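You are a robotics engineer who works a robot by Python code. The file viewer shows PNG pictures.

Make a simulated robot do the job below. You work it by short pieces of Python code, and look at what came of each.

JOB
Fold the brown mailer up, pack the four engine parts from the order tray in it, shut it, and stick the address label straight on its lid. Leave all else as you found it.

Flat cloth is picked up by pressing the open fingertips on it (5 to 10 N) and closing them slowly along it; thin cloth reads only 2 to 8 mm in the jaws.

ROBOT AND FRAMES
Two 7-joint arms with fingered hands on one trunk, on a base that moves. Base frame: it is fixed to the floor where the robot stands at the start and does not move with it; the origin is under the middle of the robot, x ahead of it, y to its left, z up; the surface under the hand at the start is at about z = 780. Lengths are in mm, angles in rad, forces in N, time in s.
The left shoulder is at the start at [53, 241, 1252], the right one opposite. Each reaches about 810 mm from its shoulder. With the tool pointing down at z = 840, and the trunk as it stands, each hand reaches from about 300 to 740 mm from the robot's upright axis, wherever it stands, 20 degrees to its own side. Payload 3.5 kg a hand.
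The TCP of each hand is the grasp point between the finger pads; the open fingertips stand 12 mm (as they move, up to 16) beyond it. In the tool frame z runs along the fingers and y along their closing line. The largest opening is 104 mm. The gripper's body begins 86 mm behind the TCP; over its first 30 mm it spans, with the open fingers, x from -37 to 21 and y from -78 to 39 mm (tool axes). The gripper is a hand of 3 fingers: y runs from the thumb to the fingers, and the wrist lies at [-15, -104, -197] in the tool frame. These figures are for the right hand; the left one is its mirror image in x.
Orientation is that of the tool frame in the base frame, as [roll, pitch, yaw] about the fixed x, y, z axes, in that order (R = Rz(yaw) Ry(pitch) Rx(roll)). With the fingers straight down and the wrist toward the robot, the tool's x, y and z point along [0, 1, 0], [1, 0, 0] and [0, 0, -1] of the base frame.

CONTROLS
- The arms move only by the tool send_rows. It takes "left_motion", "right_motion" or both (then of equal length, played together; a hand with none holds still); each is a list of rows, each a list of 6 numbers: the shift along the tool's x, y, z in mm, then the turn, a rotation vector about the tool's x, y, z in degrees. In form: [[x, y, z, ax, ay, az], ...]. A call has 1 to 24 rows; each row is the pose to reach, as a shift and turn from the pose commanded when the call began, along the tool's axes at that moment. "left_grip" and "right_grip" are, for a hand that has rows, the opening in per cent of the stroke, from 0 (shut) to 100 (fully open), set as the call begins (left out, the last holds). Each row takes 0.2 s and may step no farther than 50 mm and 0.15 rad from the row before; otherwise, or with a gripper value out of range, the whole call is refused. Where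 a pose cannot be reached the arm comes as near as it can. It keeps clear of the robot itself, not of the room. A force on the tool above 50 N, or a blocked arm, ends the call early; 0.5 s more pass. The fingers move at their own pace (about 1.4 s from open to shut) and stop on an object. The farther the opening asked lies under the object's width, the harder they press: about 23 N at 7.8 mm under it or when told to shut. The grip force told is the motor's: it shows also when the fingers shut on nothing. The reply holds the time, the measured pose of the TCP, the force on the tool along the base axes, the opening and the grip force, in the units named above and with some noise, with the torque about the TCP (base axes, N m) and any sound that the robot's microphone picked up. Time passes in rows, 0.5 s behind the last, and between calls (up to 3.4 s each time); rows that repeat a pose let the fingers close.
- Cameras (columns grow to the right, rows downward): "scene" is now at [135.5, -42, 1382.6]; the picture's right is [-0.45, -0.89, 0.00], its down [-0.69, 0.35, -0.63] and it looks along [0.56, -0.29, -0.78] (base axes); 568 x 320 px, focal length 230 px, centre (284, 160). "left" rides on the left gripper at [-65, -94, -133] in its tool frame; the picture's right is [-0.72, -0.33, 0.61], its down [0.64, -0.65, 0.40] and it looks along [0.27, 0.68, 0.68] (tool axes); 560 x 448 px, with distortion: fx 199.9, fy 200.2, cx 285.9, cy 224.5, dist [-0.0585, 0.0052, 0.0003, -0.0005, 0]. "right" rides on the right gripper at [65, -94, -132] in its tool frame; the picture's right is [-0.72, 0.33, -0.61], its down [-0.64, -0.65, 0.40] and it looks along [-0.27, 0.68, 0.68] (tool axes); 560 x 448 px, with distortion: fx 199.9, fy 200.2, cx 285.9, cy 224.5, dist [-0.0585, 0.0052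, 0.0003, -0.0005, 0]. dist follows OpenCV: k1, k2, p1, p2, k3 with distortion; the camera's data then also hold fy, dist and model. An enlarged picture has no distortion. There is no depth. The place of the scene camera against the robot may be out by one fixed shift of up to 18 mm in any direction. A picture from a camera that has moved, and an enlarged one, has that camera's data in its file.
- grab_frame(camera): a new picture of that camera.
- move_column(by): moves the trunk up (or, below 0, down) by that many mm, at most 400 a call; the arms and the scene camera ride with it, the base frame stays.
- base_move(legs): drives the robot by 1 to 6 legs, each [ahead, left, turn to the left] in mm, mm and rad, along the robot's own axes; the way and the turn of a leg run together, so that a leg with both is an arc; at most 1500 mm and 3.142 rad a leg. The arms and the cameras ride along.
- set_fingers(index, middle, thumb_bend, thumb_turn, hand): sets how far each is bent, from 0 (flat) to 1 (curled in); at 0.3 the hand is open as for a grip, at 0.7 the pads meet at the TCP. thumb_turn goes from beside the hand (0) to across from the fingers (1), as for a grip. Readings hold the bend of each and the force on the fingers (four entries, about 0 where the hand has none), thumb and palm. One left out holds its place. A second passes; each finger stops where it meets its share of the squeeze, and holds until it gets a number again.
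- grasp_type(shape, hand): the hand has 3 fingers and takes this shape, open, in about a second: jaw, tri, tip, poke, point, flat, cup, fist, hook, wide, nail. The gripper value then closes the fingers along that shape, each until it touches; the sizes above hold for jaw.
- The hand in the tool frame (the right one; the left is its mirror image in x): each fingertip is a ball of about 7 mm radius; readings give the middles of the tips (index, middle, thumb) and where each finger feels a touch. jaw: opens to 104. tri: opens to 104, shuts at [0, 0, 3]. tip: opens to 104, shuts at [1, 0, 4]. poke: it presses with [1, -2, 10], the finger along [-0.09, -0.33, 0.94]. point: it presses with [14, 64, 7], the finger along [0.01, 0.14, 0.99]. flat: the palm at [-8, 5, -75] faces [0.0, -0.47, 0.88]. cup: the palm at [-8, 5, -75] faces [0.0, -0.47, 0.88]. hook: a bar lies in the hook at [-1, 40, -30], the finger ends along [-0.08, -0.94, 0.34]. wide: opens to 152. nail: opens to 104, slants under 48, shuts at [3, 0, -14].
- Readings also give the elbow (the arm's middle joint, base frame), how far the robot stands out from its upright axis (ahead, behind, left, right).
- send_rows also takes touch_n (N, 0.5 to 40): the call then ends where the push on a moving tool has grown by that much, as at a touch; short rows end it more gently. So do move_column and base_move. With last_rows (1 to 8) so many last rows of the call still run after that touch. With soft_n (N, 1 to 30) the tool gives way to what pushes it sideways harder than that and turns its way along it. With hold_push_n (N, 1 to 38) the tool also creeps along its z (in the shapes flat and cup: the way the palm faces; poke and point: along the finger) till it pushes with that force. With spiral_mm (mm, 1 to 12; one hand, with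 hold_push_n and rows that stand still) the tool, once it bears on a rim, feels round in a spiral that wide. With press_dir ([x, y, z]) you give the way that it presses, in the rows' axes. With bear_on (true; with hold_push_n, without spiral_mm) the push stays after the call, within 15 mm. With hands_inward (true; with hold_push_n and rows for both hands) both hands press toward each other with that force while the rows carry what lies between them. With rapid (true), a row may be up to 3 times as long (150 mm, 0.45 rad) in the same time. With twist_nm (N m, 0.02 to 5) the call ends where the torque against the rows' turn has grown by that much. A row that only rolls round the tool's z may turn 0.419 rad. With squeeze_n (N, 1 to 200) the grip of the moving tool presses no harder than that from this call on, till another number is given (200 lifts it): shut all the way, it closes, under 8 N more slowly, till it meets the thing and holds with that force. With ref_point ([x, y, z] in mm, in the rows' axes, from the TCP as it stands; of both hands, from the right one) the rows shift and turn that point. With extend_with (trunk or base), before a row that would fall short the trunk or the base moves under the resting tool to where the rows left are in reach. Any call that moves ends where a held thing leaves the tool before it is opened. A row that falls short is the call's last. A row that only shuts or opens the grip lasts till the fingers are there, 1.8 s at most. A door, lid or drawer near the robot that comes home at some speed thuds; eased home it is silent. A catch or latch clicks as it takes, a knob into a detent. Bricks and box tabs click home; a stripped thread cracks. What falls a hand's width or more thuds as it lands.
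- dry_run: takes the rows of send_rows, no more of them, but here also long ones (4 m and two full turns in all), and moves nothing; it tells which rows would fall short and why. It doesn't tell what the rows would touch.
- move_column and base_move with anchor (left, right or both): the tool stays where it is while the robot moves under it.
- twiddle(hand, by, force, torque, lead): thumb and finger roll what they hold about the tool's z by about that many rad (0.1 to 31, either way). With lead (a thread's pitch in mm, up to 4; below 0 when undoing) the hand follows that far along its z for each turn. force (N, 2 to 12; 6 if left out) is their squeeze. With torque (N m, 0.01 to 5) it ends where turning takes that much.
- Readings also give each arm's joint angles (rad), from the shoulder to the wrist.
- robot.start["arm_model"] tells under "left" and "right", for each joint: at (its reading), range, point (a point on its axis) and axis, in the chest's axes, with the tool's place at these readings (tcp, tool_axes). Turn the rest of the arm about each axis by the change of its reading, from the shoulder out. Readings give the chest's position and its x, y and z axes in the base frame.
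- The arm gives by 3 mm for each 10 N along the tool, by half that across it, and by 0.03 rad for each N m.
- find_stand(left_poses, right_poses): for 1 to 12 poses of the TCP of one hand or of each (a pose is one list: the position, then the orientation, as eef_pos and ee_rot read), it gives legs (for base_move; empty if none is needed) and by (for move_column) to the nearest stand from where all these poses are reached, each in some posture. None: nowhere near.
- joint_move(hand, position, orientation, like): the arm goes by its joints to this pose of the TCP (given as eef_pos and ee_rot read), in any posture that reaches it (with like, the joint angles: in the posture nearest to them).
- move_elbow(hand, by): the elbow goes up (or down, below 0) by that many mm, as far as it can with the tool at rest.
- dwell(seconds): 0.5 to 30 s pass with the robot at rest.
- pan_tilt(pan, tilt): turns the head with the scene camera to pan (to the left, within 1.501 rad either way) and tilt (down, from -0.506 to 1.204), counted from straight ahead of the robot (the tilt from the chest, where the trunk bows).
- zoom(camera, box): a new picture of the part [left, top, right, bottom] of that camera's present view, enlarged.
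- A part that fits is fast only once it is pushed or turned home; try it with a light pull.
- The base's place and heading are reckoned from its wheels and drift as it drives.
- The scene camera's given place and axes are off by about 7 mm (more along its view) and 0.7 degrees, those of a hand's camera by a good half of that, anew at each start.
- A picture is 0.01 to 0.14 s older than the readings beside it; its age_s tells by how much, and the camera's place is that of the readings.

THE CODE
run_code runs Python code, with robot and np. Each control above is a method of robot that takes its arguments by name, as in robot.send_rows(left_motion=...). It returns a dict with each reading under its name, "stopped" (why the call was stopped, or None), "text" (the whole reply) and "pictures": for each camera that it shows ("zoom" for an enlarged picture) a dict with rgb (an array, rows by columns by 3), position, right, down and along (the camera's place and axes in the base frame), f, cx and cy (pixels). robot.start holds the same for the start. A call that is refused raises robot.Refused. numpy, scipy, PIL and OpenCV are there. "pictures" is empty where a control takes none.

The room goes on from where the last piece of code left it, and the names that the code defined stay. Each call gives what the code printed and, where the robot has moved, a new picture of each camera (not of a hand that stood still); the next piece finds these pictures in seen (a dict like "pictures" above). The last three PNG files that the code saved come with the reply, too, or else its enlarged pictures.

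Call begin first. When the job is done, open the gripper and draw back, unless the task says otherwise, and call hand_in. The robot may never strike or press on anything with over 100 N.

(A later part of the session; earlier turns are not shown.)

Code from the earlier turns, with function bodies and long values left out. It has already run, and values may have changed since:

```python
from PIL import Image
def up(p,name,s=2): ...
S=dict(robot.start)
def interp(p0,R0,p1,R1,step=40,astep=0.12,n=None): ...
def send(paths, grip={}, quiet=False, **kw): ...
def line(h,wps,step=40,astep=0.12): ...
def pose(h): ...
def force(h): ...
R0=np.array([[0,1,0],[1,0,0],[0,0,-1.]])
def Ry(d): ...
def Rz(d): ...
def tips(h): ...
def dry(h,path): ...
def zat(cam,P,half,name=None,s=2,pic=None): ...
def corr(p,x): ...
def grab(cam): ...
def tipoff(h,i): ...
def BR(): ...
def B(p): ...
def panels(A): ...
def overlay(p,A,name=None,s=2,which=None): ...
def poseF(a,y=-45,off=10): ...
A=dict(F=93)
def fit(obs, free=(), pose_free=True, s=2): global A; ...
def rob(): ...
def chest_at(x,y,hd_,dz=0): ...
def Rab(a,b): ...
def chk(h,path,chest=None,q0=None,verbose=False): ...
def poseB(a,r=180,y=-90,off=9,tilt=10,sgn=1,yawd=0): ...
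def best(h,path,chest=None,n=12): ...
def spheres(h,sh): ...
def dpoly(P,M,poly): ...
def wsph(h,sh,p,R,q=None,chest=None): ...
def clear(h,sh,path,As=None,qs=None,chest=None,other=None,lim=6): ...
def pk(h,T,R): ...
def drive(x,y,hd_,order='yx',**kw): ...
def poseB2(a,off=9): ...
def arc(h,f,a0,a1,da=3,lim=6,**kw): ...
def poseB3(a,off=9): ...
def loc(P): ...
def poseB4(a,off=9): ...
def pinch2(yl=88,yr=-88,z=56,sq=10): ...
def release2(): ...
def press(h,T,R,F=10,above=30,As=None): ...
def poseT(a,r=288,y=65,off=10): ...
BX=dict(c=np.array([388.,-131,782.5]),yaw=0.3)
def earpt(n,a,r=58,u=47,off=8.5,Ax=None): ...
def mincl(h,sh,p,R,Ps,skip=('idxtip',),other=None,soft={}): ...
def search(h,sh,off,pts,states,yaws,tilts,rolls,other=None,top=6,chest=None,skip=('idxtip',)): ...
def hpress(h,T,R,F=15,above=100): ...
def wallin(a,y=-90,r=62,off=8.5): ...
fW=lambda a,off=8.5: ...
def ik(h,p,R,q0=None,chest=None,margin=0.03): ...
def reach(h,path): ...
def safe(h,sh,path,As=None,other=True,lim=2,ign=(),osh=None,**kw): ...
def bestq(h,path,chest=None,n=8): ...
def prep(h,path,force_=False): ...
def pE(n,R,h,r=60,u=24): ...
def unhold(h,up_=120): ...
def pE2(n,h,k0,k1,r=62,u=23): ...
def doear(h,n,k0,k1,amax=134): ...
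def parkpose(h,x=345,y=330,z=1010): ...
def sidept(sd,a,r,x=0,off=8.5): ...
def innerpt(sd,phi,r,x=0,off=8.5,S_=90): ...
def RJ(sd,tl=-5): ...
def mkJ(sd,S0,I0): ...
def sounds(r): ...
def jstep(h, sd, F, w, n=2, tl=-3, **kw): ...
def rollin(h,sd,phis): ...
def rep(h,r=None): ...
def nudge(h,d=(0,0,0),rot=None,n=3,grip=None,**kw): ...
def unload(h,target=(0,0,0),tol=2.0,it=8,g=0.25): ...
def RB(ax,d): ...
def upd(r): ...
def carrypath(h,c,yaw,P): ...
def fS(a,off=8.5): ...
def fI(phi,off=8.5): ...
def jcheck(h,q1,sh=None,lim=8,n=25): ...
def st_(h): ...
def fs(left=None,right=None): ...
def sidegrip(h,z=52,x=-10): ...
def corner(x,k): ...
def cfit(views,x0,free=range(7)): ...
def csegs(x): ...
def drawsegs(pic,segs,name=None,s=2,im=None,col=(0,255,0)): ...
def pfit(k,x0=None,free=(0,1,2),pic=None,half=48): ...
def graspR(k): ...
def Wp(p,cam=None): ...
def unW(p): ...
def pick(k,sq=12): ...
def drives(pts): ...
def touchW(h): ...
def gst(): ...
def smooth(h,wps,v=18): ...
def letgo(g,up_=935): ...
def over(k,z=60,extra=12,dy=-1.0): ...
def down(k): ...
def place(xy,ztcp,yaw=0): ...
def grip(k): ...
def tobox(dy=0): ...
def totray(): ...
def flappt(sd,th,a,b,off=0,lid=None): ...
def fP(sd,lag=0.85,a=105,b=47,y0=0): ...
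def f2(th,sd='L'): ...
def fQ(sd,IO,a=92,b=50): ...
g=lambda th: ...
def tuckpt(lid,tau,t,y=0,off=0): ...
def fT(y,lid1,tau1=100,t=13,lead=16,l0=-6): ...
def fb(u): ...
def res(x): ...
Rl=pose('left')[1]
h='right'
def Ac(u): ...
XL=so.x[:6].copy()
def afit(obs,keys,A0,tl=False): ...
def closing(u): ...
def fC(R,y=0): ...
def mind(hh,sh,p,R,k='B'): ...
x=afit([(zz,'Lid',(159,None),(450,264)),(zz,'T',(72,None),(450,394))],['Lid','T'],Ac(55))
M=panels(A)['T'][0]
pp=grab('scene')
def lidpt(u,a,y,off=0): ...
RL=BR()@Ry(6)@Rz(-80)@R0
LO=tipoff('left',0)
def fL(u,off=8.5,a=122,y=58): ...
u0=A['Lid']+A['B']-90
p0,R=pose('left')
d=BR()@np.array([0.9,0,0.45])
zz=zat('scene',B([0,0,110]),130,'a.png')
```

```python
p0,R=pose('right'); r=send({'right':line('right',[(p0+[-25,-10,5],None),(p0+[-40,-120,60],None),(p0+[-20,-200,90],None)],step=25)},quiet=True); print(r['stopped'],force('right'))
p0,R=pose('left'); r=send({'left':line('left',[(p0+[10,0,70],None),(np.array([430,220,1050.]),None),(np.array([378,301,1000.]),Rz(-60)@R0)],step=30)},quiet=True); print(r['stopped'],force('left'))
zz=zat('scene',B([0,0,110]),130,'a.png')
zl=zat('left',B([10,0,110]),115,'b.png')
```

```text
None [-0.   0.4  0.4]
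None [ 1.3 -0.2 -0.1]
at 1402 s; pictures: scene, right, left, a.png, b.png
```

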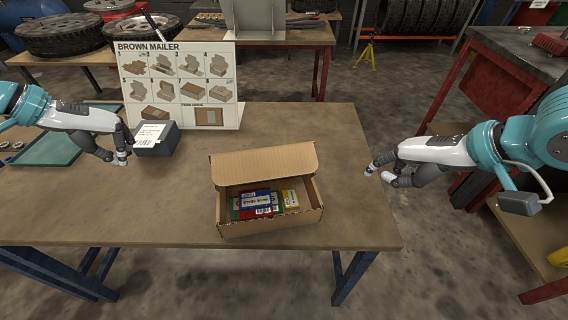

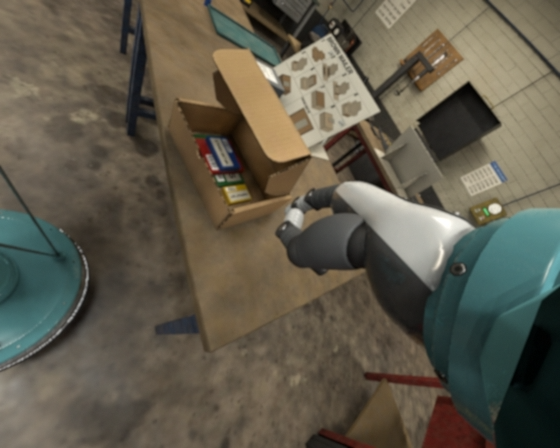

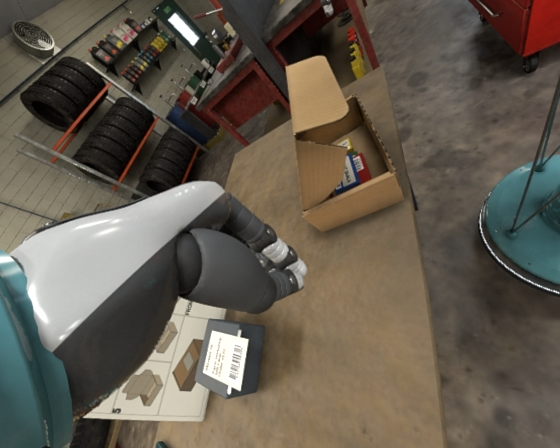

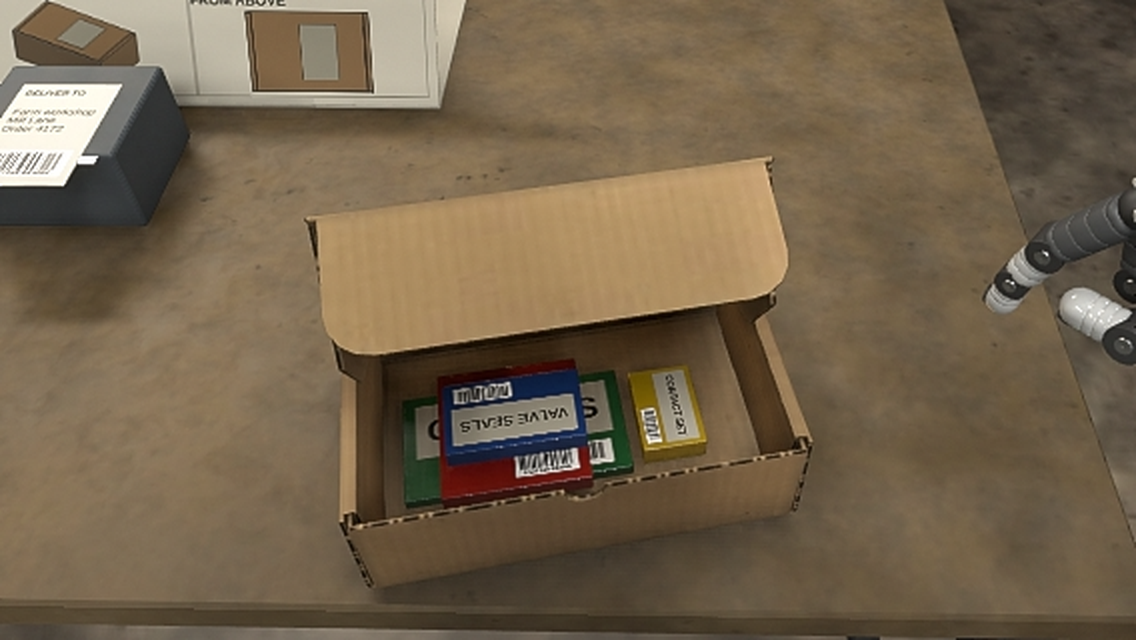

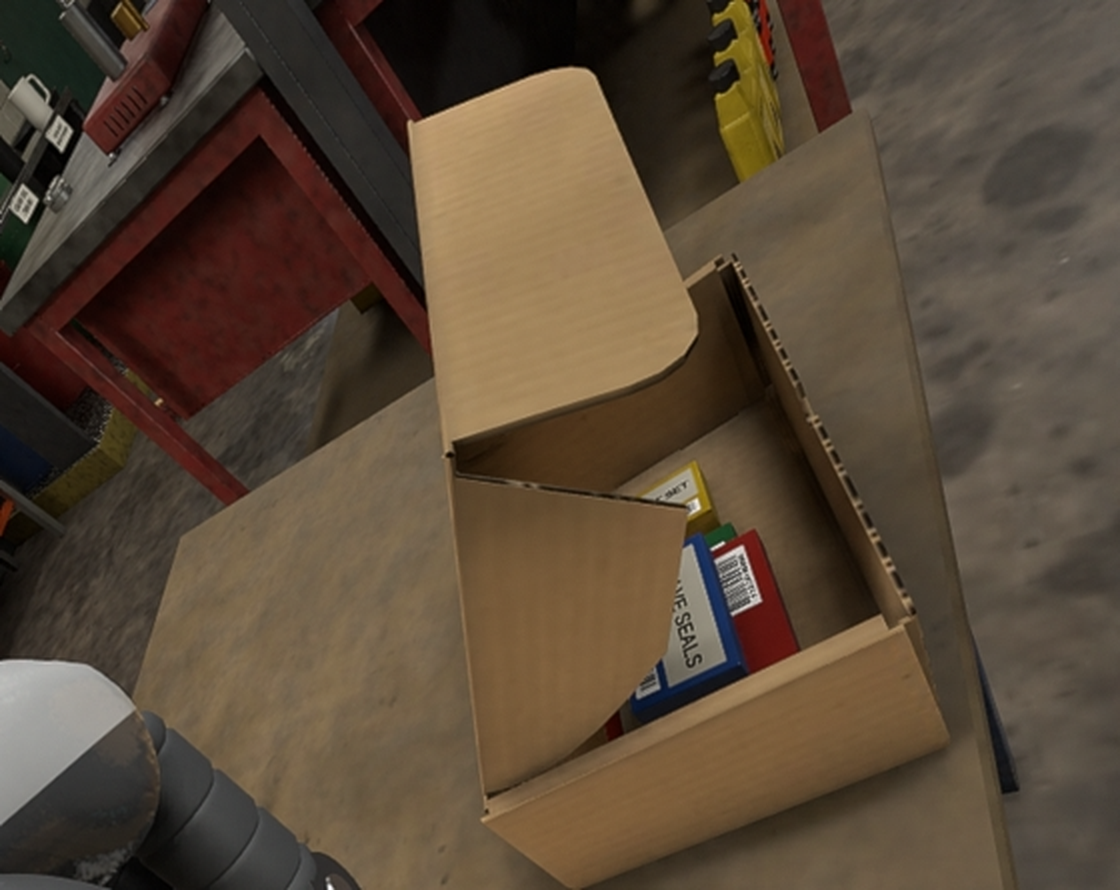

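```python
XLt=np.r_[Rl.T@XL[:3],Rl.T@XL[3:]]
def lcorr(p): R=pose('left')[1]; return corr(p,np.r_[R@XLt[:3],R@XLt[3:]])
fit([(zz,'F',(-77,123),(347,530)),(zz,'F',(-77,-123),(806,450)),(zz,'base',(-82,125),(370,586)),(zz,'base',(-82,-125),(793,510)),(zz,'F',(-66.5,0),(586,497))],free=('F',))
zc=lcorr(zl)
x=afit([(zz,'Lid',(159,116),(306,220)),(zz,'Lid',(159,-116),(772,158)),(zz,'T',(72,None),(450,346)),(zz,'T',(72,None),(700,304)),(zc,'Lid',(159,116),(449,456)),(zc,'Lid',(159,-116),(412,123)),(zc,'T',(72,None),(645,195))],['Lid','T'],{**A,'Lid':33,'T':75},tl=True)
A.update(Lid=x[0],T=x[1]); overlay(zz,A,'ov.png'); overlay(zc,A,'ov2.png'); print(A)
```

```text
fit [408.7  15.1 782.5] 9.08 {'F': 85.9} res [ 0.7 -0.3 -0.   0.2  1.4  0.2 -1.4  0.3 -0.7  0.2]
{'Lid': np.float64(34.9), 'T': np.float64(76.0), 'dlen': np.float64(1.2)} [-0.3  0.5 -0.1  0.8 -1.   1.   1.8  4.6 -0.6 10.7  0. ]
{'F': 85.91089421925484, 'B': 87, 'Lid': np.float64(34.88122496908083), 'T': np.float64(75.97984584256115), 'FR': 90, 'FL': 91, 'BL': 91, 'BR': 90, 'SR': 90, 'IR': 180, 'SL': 90, 'IL': 180, 'DL': 91, 'DR': 97}
at 1402 s; pictures: ov.png, ov2.png
```

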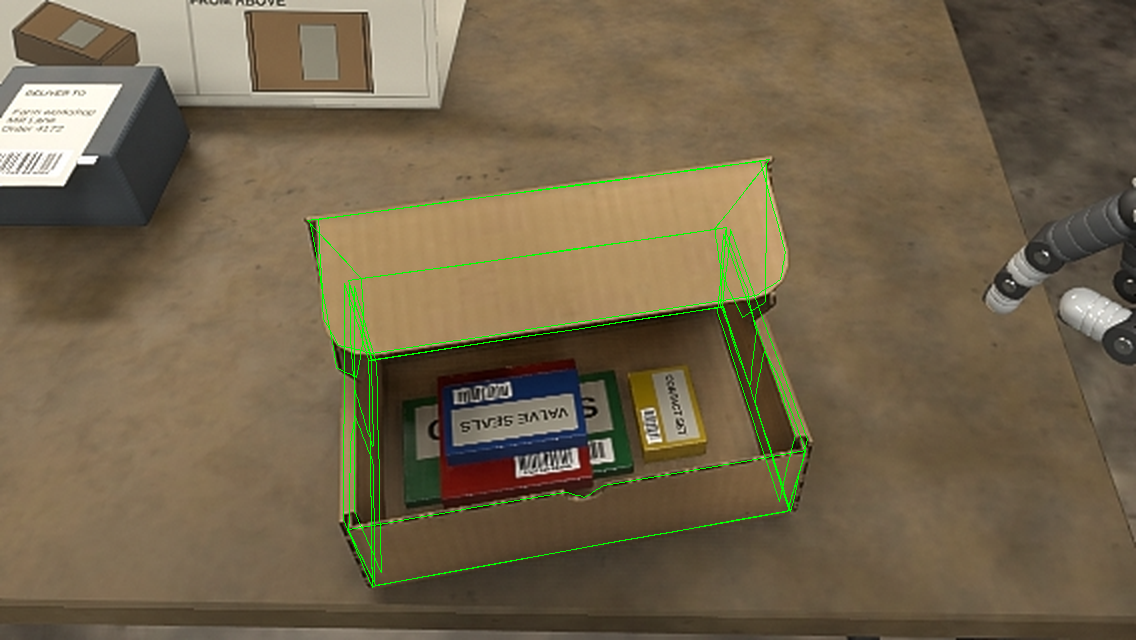

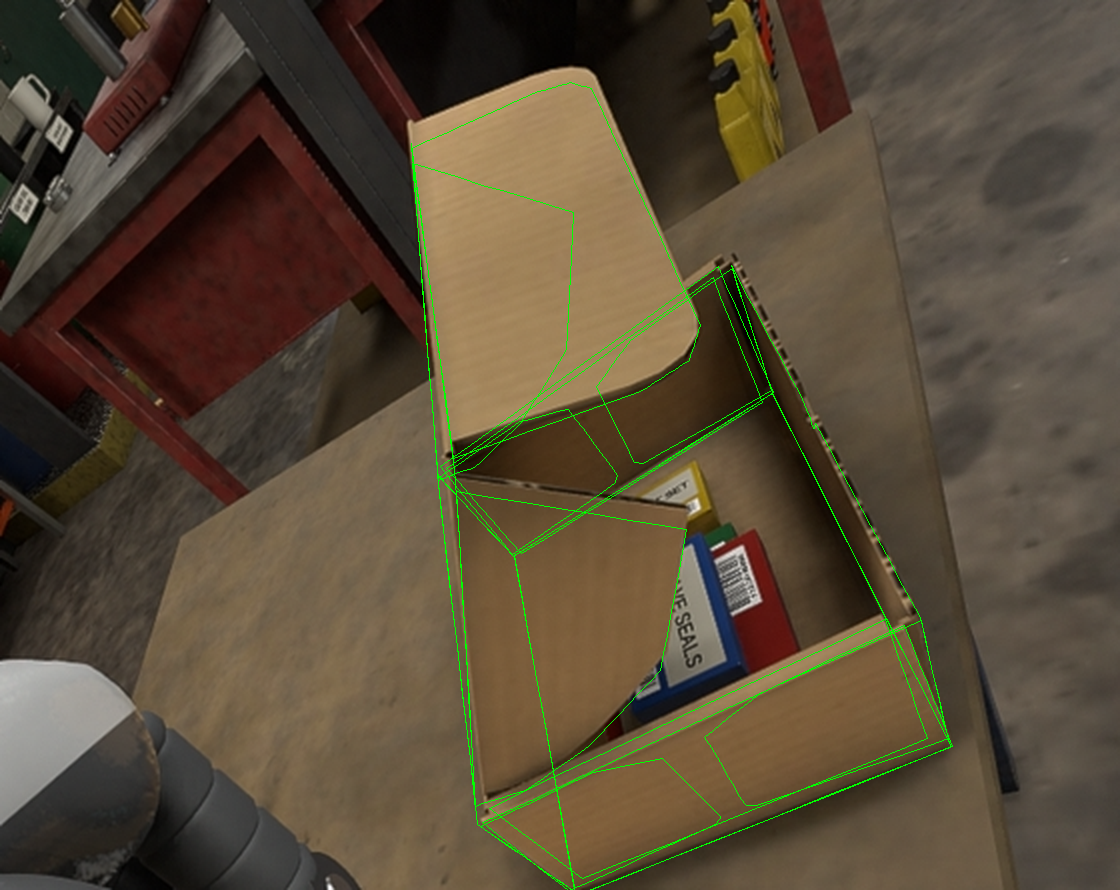

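```python
RL=BR()@Ry(6)@Rz(-82)@R0; LO=tipoff('left',0)
def fL(u,off=7.5,a=126,y=45): return lidpt(u,a-6*np.radians(u-32),y,off)-RL@LO,RL
u0=A['Lid']+A['B']-90; print(u0,mind('left','shut',*fL(u0),'Lid'),mind('left','shut',*fL(u0),'T'))
safe('left','shut',line('left',[(B([40,220,290]),RL),(B([75,60,275]),RL),fL(u0,35),fL(u0,13)],step=25),lim=4)
print(S['left_finger forces'])
ok=arc('left',fL,u0,52,1.6,lim=6); print(touchW('left'))
A['Lid']=55
zz=zat('scene',B([0,0,100]),120); overlay(zz,A,'ov.png')
```

```text
31.881224969080833 (np.float64(1.8), 'idxtip') (np.float64(17.9), 'idx')
[0.1, 0.0, 0.0, 0.1, 0.1, 0.1]
52 None F [0.7 0.4 2. ] [0.0, 0.0, 0.0, 0.0, 0.1, 0.1] err [2.  2.4 2.1] other [0.3 0.3 0. ]  []
[[395.6, 63.9, 940.8], None, None]
at 1409 s; pictures: scene, left, ov.png
```

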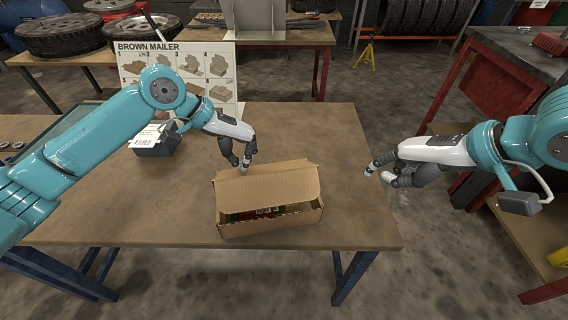

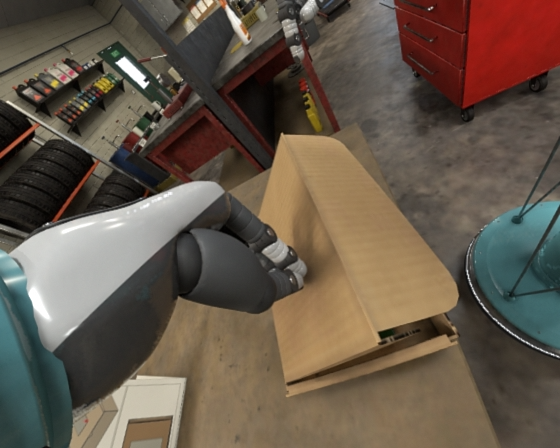

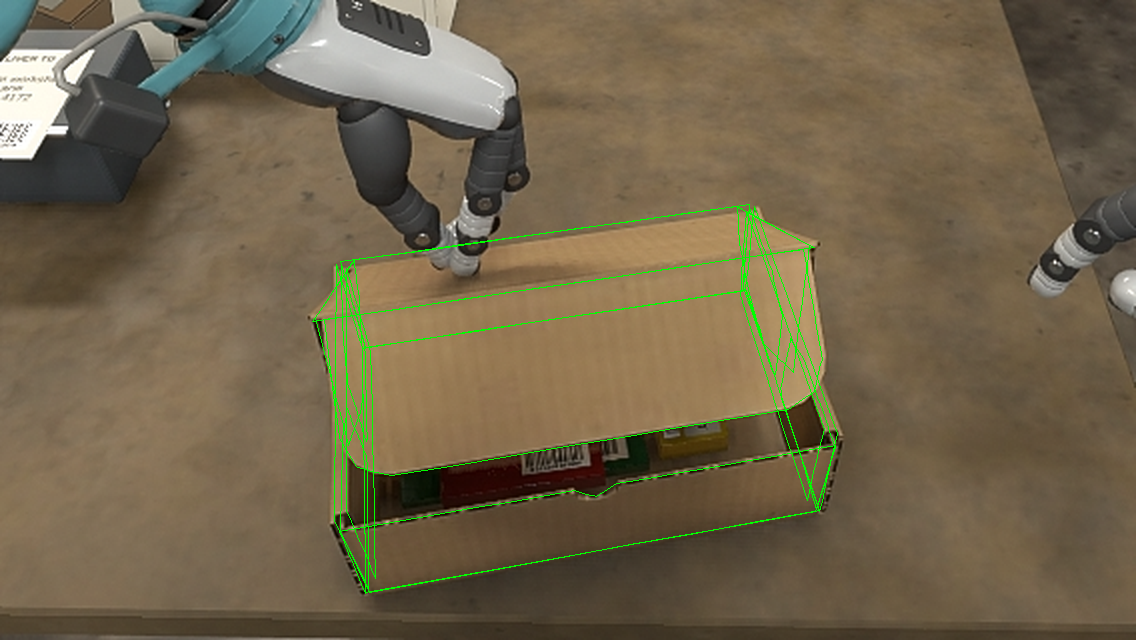

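```python
h='right'; IO=tipoff(h,0); print(IO); RR=BR()@Rz(30)@R0
def gR(u,tau,t,off=None,y=0):
    off=np.interp(u+tau,[120,160],[7.5,9.5]) if off is None else off
    return tuckpt(u-(A['B']-90),tau,t,y,off)-RR@IO,RR
P,R=gR(52,76,52,28)
safe(h,'point',line(h,[(B([-130,-130,200]),RR),(P+BR()@[-15,-10,10],RR),(P,RR),gR(52,76,52,12)],step=25),lim=1.5)
pth=[gR(52,t,52-0.1*(t-76)) for t in np.arange(76,103,2.)]; print(dry(h,pth+[gR(68,102,46)])[:40])
ok=arc(h,lambda t:gR(52,t,52-0.1*(t-76)),76,102,2,lim=7); print(loc(np.array(touchW(h)[0])),S['left_finger forces'])
A['T']=102
zz=zat('scene',B([0,0,100]),120); overlay(zz,A,'ov.png')
```

```text
[14.2 63.1  0. ]
every row is in reach
right fingertips a
102 None F [-2.2  0.1  0.5] [2.1, 0.1, 0.0, 0.1, 0.1, 0.0] err [-1.3 -0.   0.1] other [ 0.8 -0.1  0.5]  []
[-63.9   0.9 129.6] [0.1, 0.0, 0.1, 0.0, 0.1, 0.1]
at 1415 s; pictures: scene, right, ov.png
```

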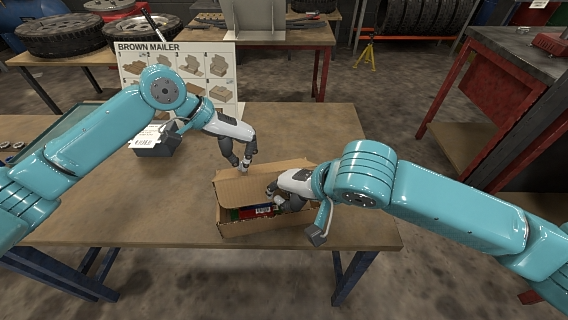

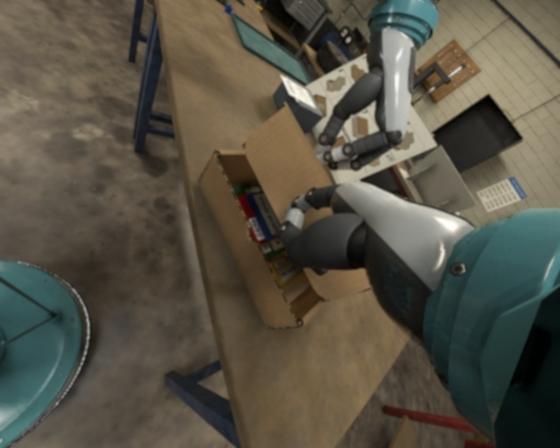

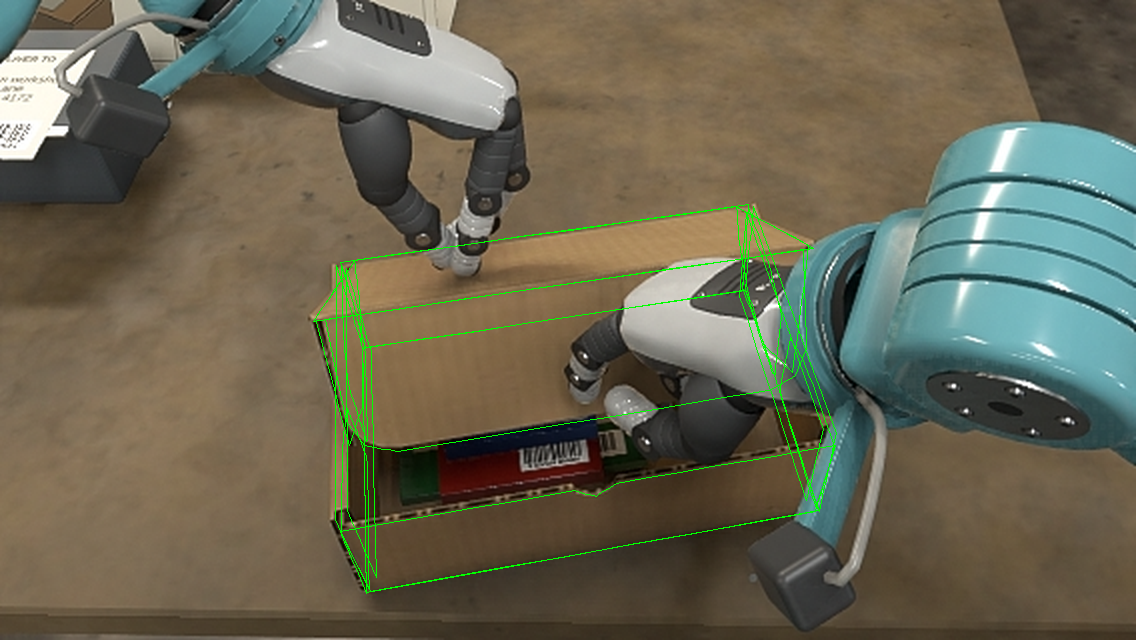

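```python
BX['c'][:2]+=BR()[:2,:2]@[1.5,0]
def both(u0,u1,tau0,tau1,t0,t1,n):
    S_=np.linspace(0,1,n+1)[1:]; S_=np.r_[S_,1]
    r=send({'left':[fL(u0+(u1-u0)*s) for s in S_],'right':[gR(u0+(u1-u0)*s,tau0+(tau1-tau0)*s,t0+(t1-t0)*s) for s in S_]},quiet=True,touch_n=8)
    print(u1,r['stopped'],'L',force('left'),'R',force('right'),S['right_finger forces']); A.update(Lid=u1+3,T=tau1); return r
r=both(52,61,102,102.5,49.4,46,7)
zz=zat('scene',B([-20,0,100]),100); overlay(zz,A,'ov.png')
zr=zat('right',B([-70,-20,90]),130,'r.png')
```

```text
61 None L [1.4 0.  3.1] R [-2.7 -1.8 -0.9] [3.0, 0.0, 0.1, 0.0, 0.1, 0.1]
at 1417 s; pictures: scene, right, left, ov.png, r.png
```

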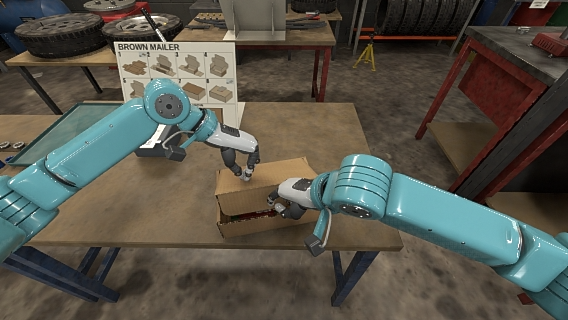

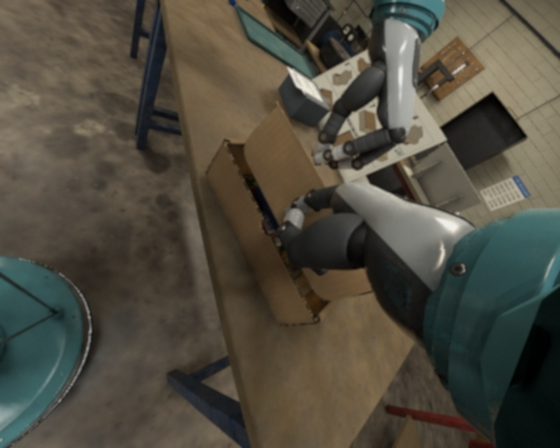

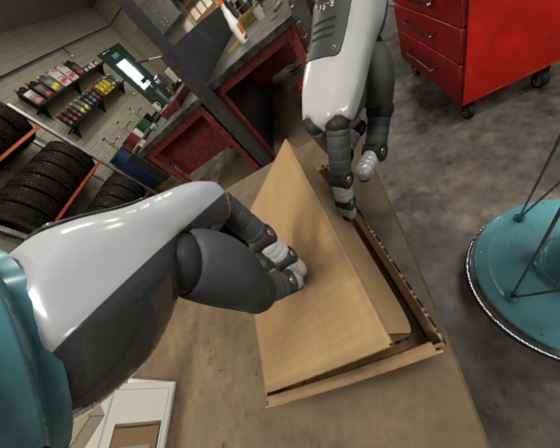

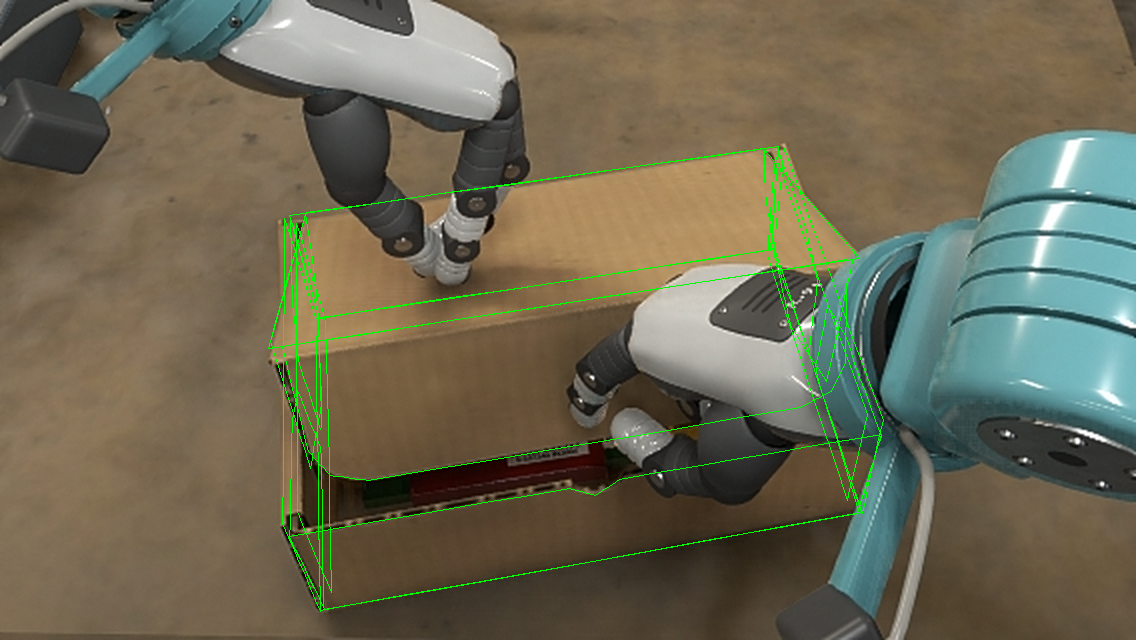

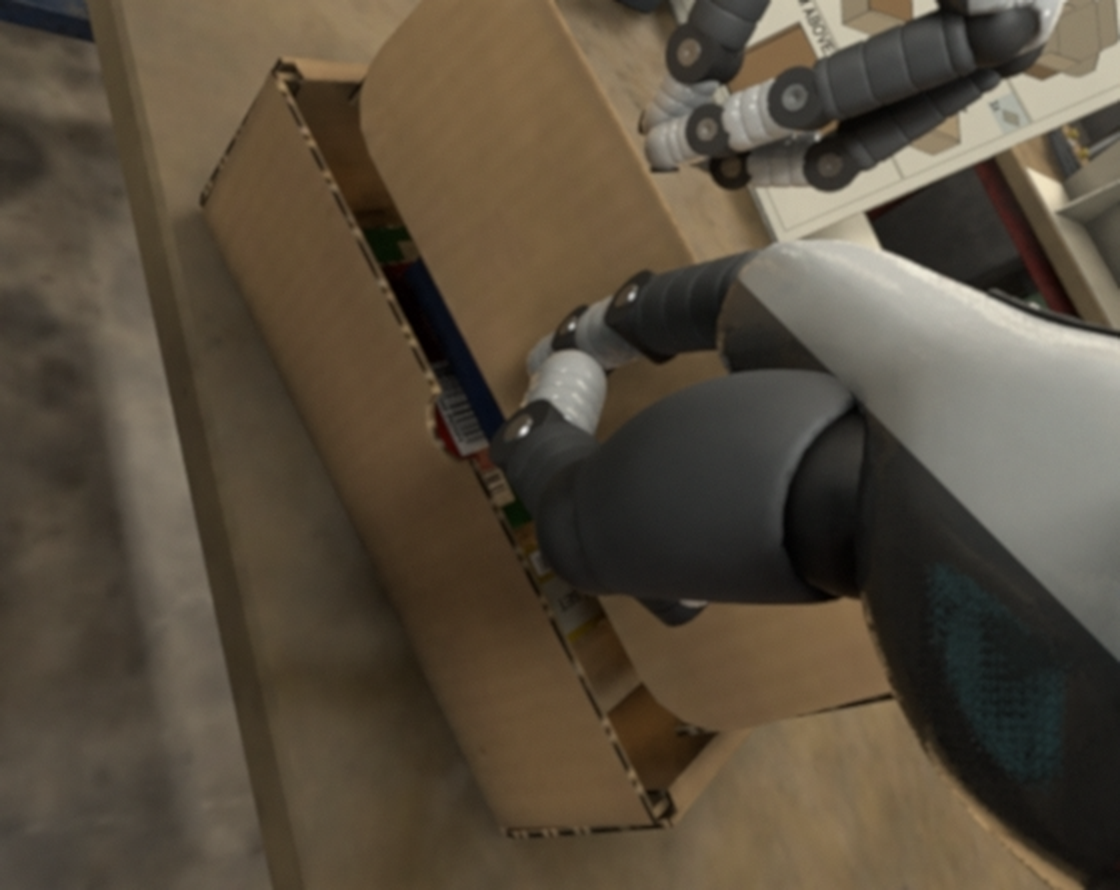

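```python
r=both(61,69,102.5,100.5,46,42,6)
zz=zat('scene',B([-20,0,100]),100); overlay(zz,A,'ov.png')
zl=zat('left',B([-60,40,90]),120,'b.png')
```

```text
69 None L [1.7 1.  2.2] R [-3.3  0.5  0.5] [2.0, 0.0, 0.0, 0.1, 0.1, 0.0]
at 1419 s; pictures: scene, right, left, ov.png, b.png
```

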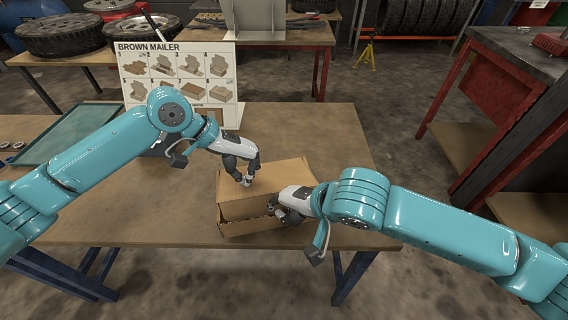

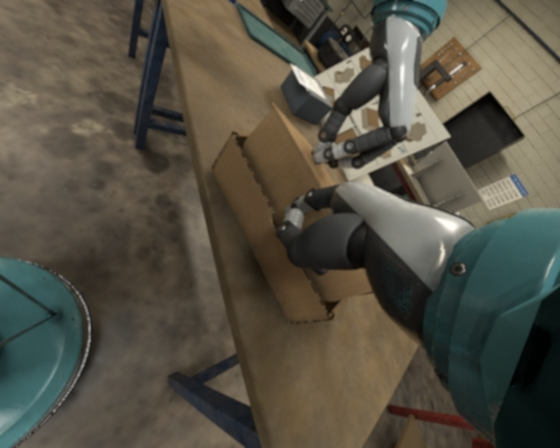

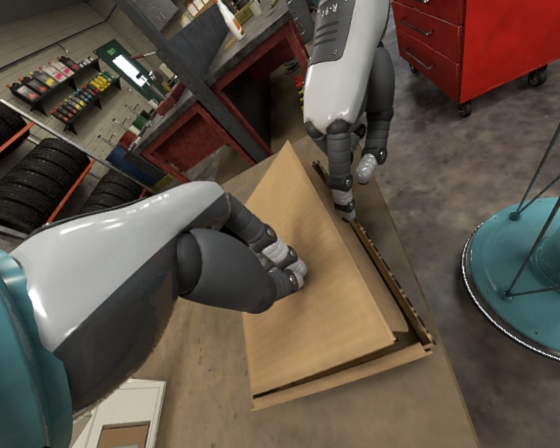

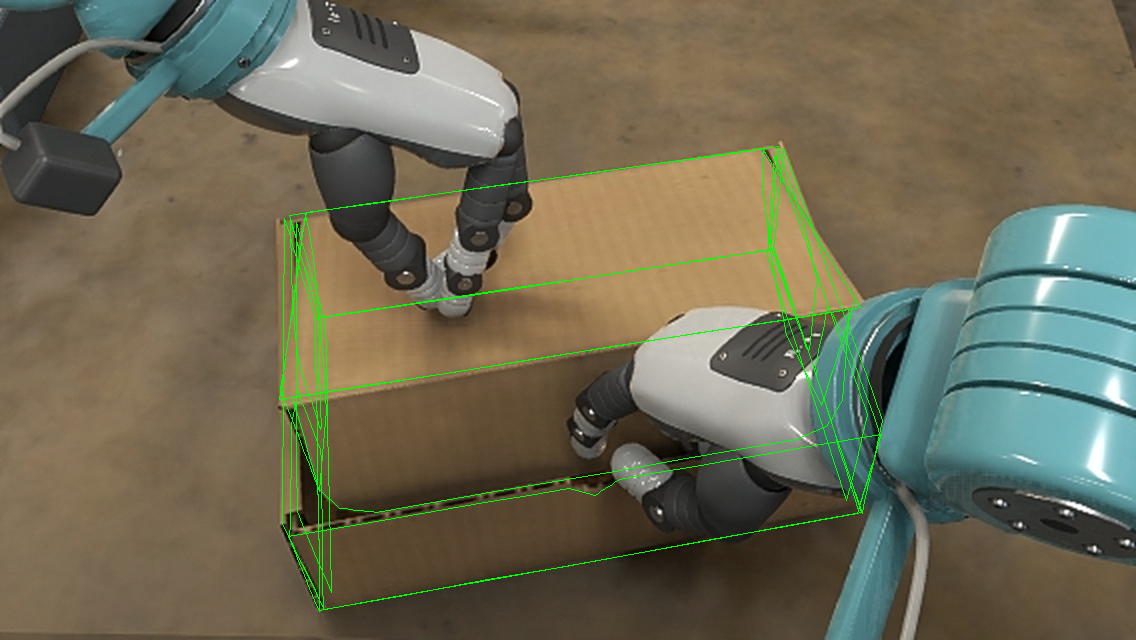

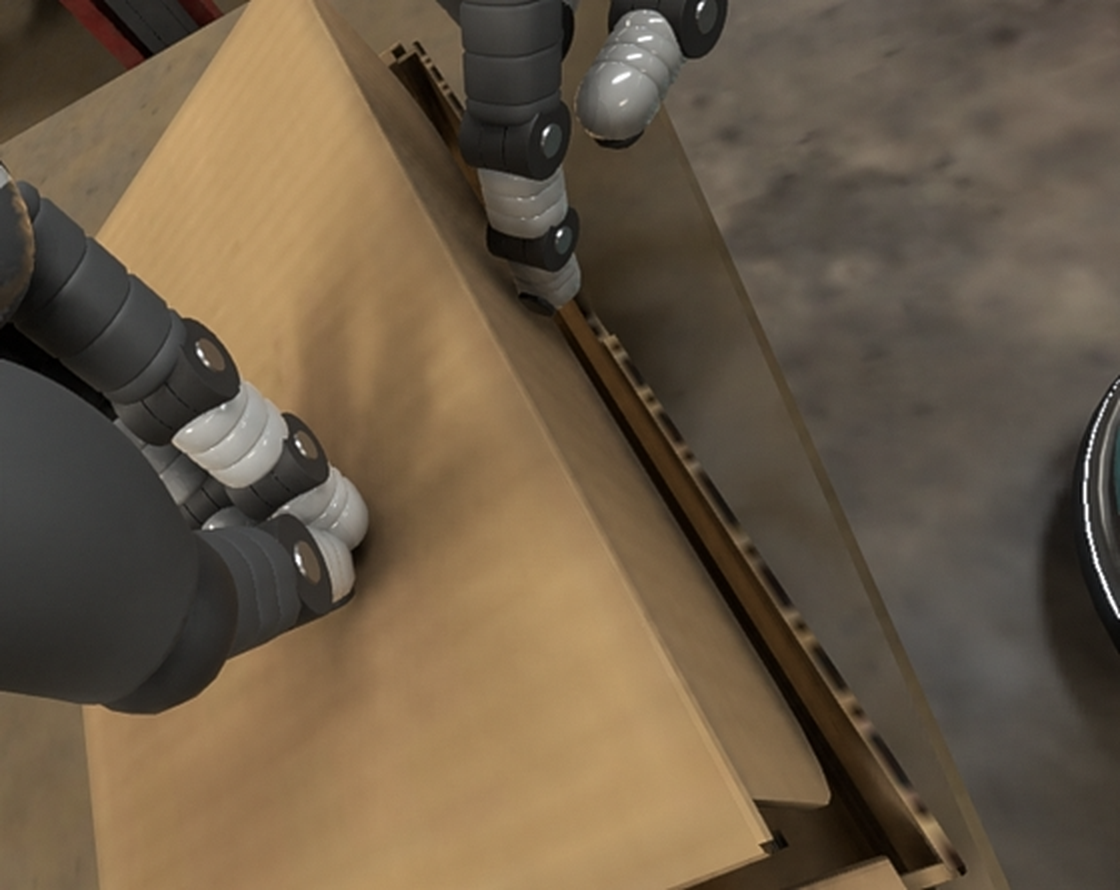

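```python
p0,R=pose(h)
r=send({h:line(h,[(p0+BR()@[-14,0,5],None)],step=3)+line(h,[(p0+BR()@[-30,-15,25],None)],step=10)[-1:]},quiet=True); print(force(h),force('left'))
p0,R=pose(h); r=send({h:line(h,[(p0+BR()@[-10,-70,45],None),(p0+BR()@[10,-170,70],None)],step=25)},quiet=True)
ok=arc('left',fL,69,84,1.5,lim=9); A['Lid']=87; A['T']=88
zz=zat('scene',B([-20,0,80]),100); overlay(zz,A,'ov.png'); up(zz,'a.png')
```

```text
[0.3 0.3 0.6] [ 0.1 -0.6  2.2]
84 None F [0.6 0.2 2.4] [0.0, 0.0, 0.0, 0.1, 0.0, 0.1] err [-0.2  3.5 -0.4] other [-0.1  0.2  0.4]  []
at 1426 s; pictures: scene, right, left, ov.png, a.png
```

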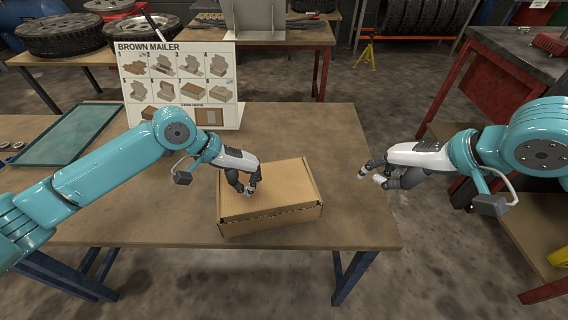

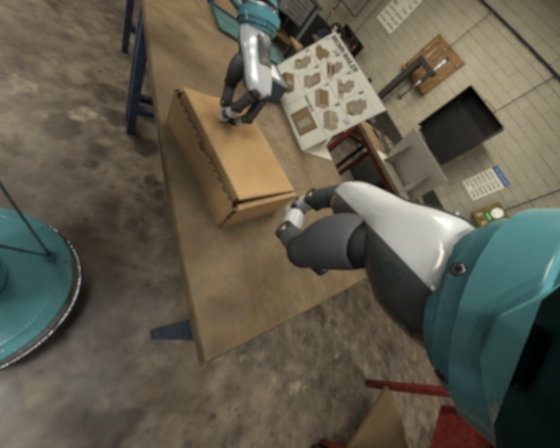

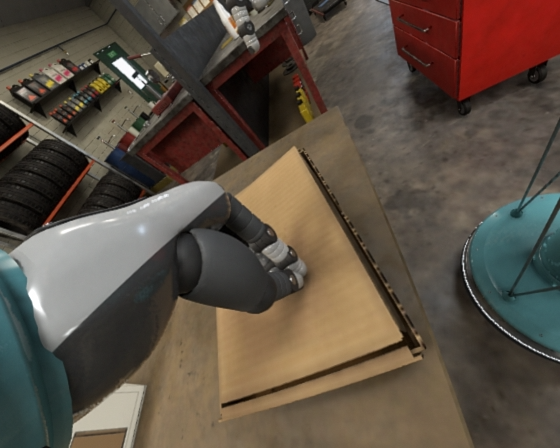

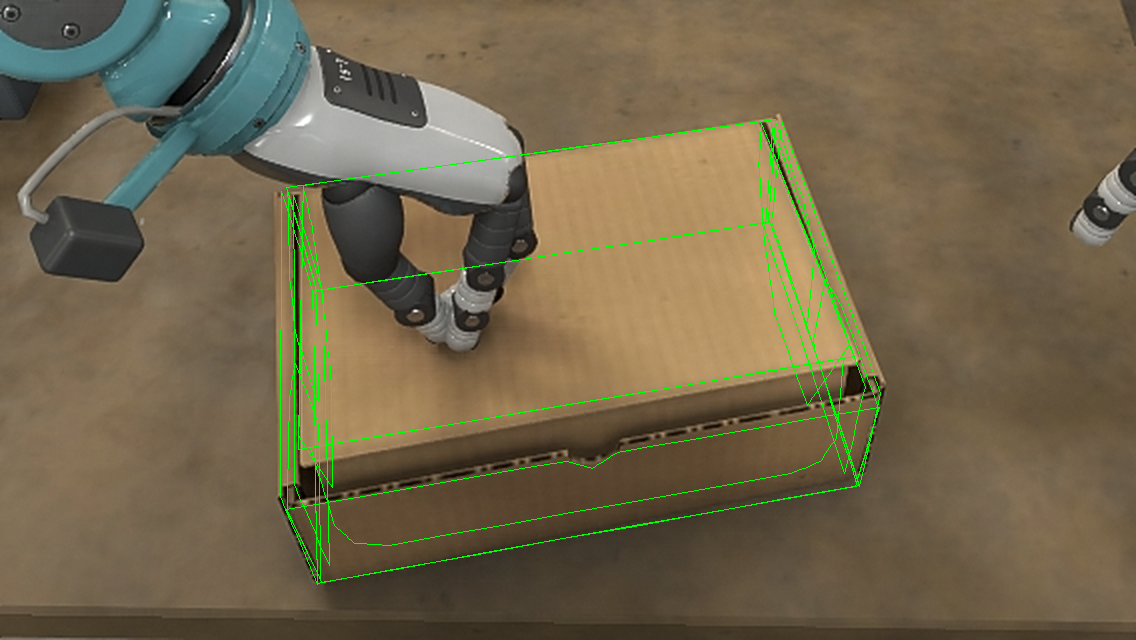

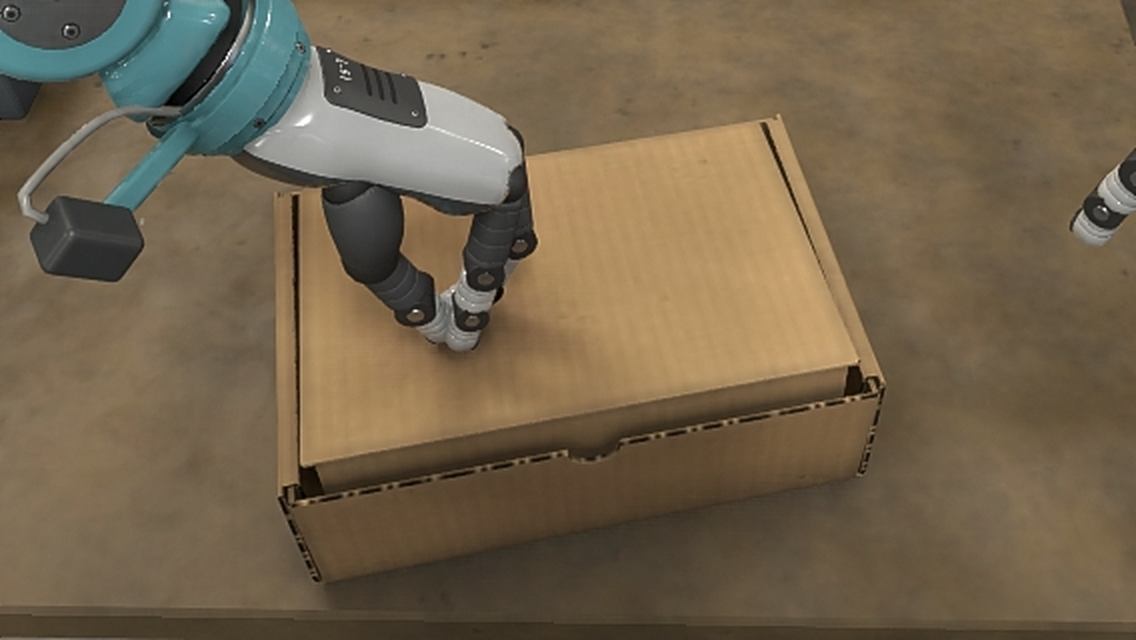

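```python
p0,R=pose('left'); print(loc(tips('left')[0]))
r=send({'left':interp(p0,R,p0+[0,0,-16],R,step=1.5)},touch_n=5,quiet=True); print(r['stopped'],loc(tips('left')[0]),force('left'),touchW('left'))
zz=zat('scene',B([-20,0,80]),100,'a.png')
r=upd(robot.dwell(seconds=2))
p0,R=pose('left'); r=send({'left':interp(p0,R,p0+[0,0,30],R,step=3)},quiet=True); print(force('left'))
r=upd(robot.dwell(seconds=2))
zz=zat('scene',B([-20,0,80]),100,'b.png')
```

```text
[-32.7  48.5  97.1]
stopped in row 11 (left hand): the force on the tool changed by as much as was asked; the commanded pose now lies on the row's line, as far along as the tool got [-33.7  45.6  83.8] [-0.5 -0.7  2.6] [[368.6, 58.2, 863.0], None, None]
[-0.2  0.2  0.6]
at 1435 s; pictures: scene, left, a.png, b.png
```

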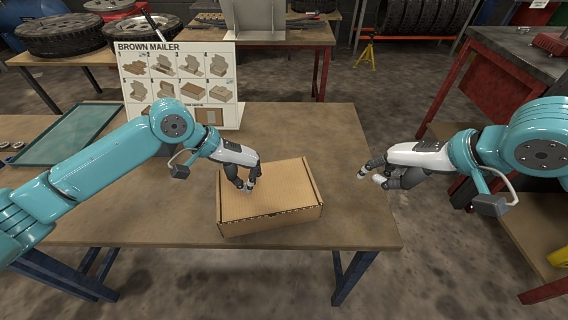

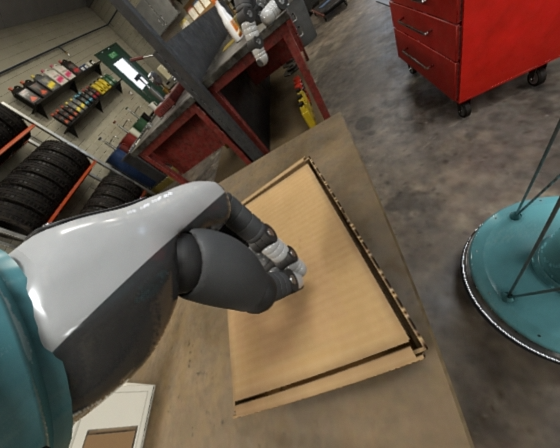

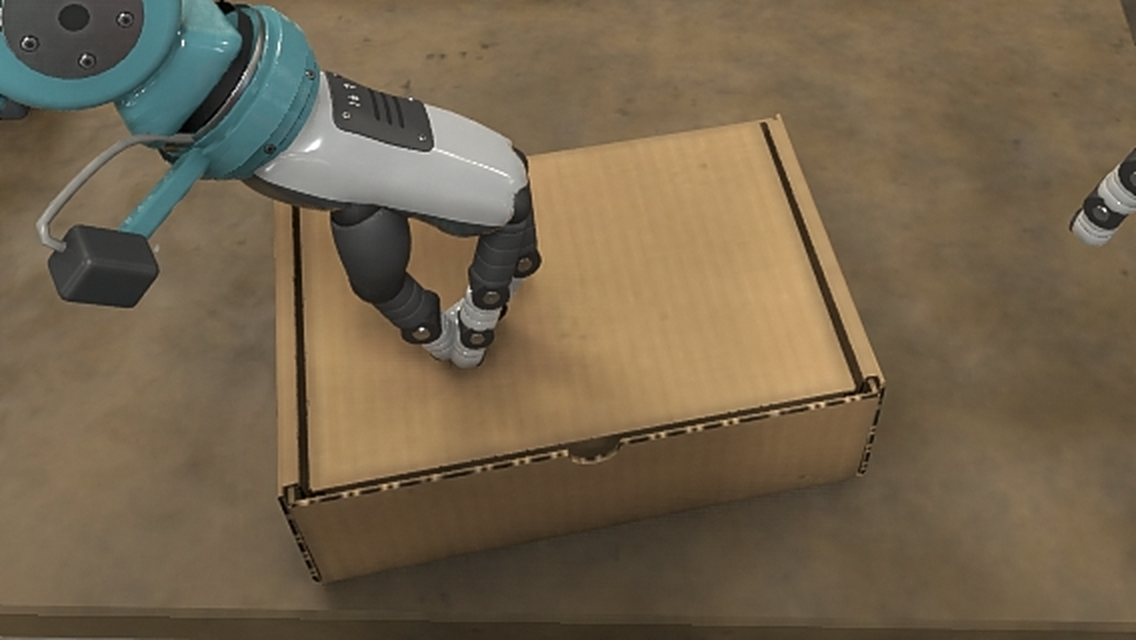

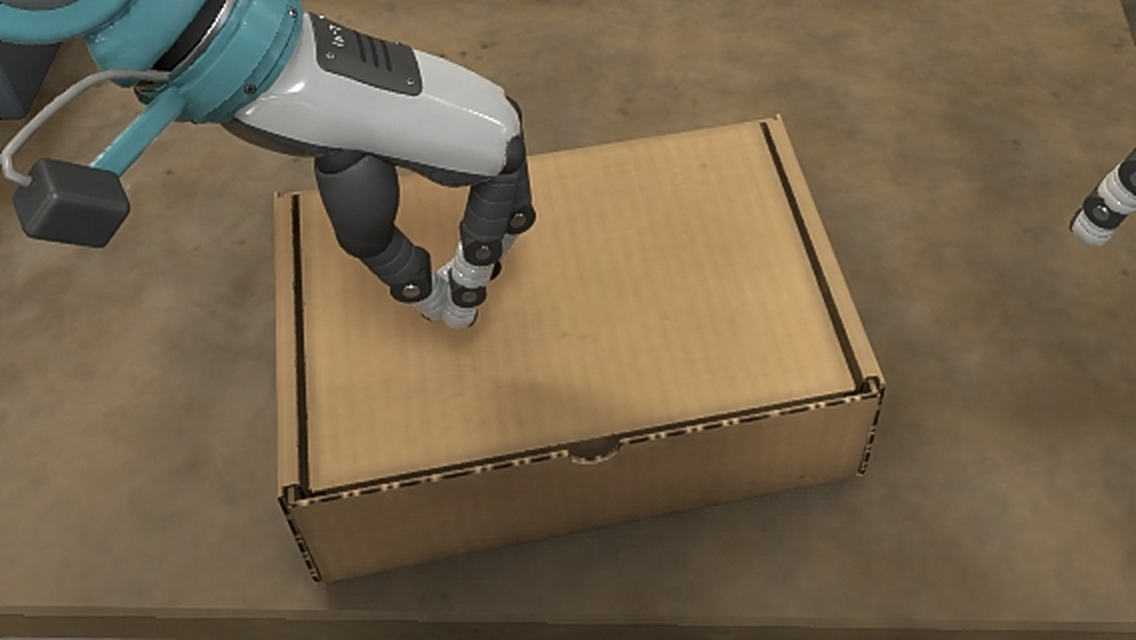

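```python
A.update(Lid=94,T=88)
z0=zat('scene',B([-70,0,78]),70)
safe('left','shut',line('left',[(B([-30,60,170]),None),(np.array([380,250,960.]),Rz(-40)@R0)],step=30))
r=upd(robot.dwell(seconds=20))
z1=zat('scene',B([-70,0,78]),70); Image.fromarray(np.vstack([z0['rgb'],z1['rgb']])).resize((1136,1280)).save('a.png')
zd=zat('scene',np.array([640,400,850]),45,'b.png')
```

```text
at 1457 s; pictures: scene, left, a.png, b.png
```

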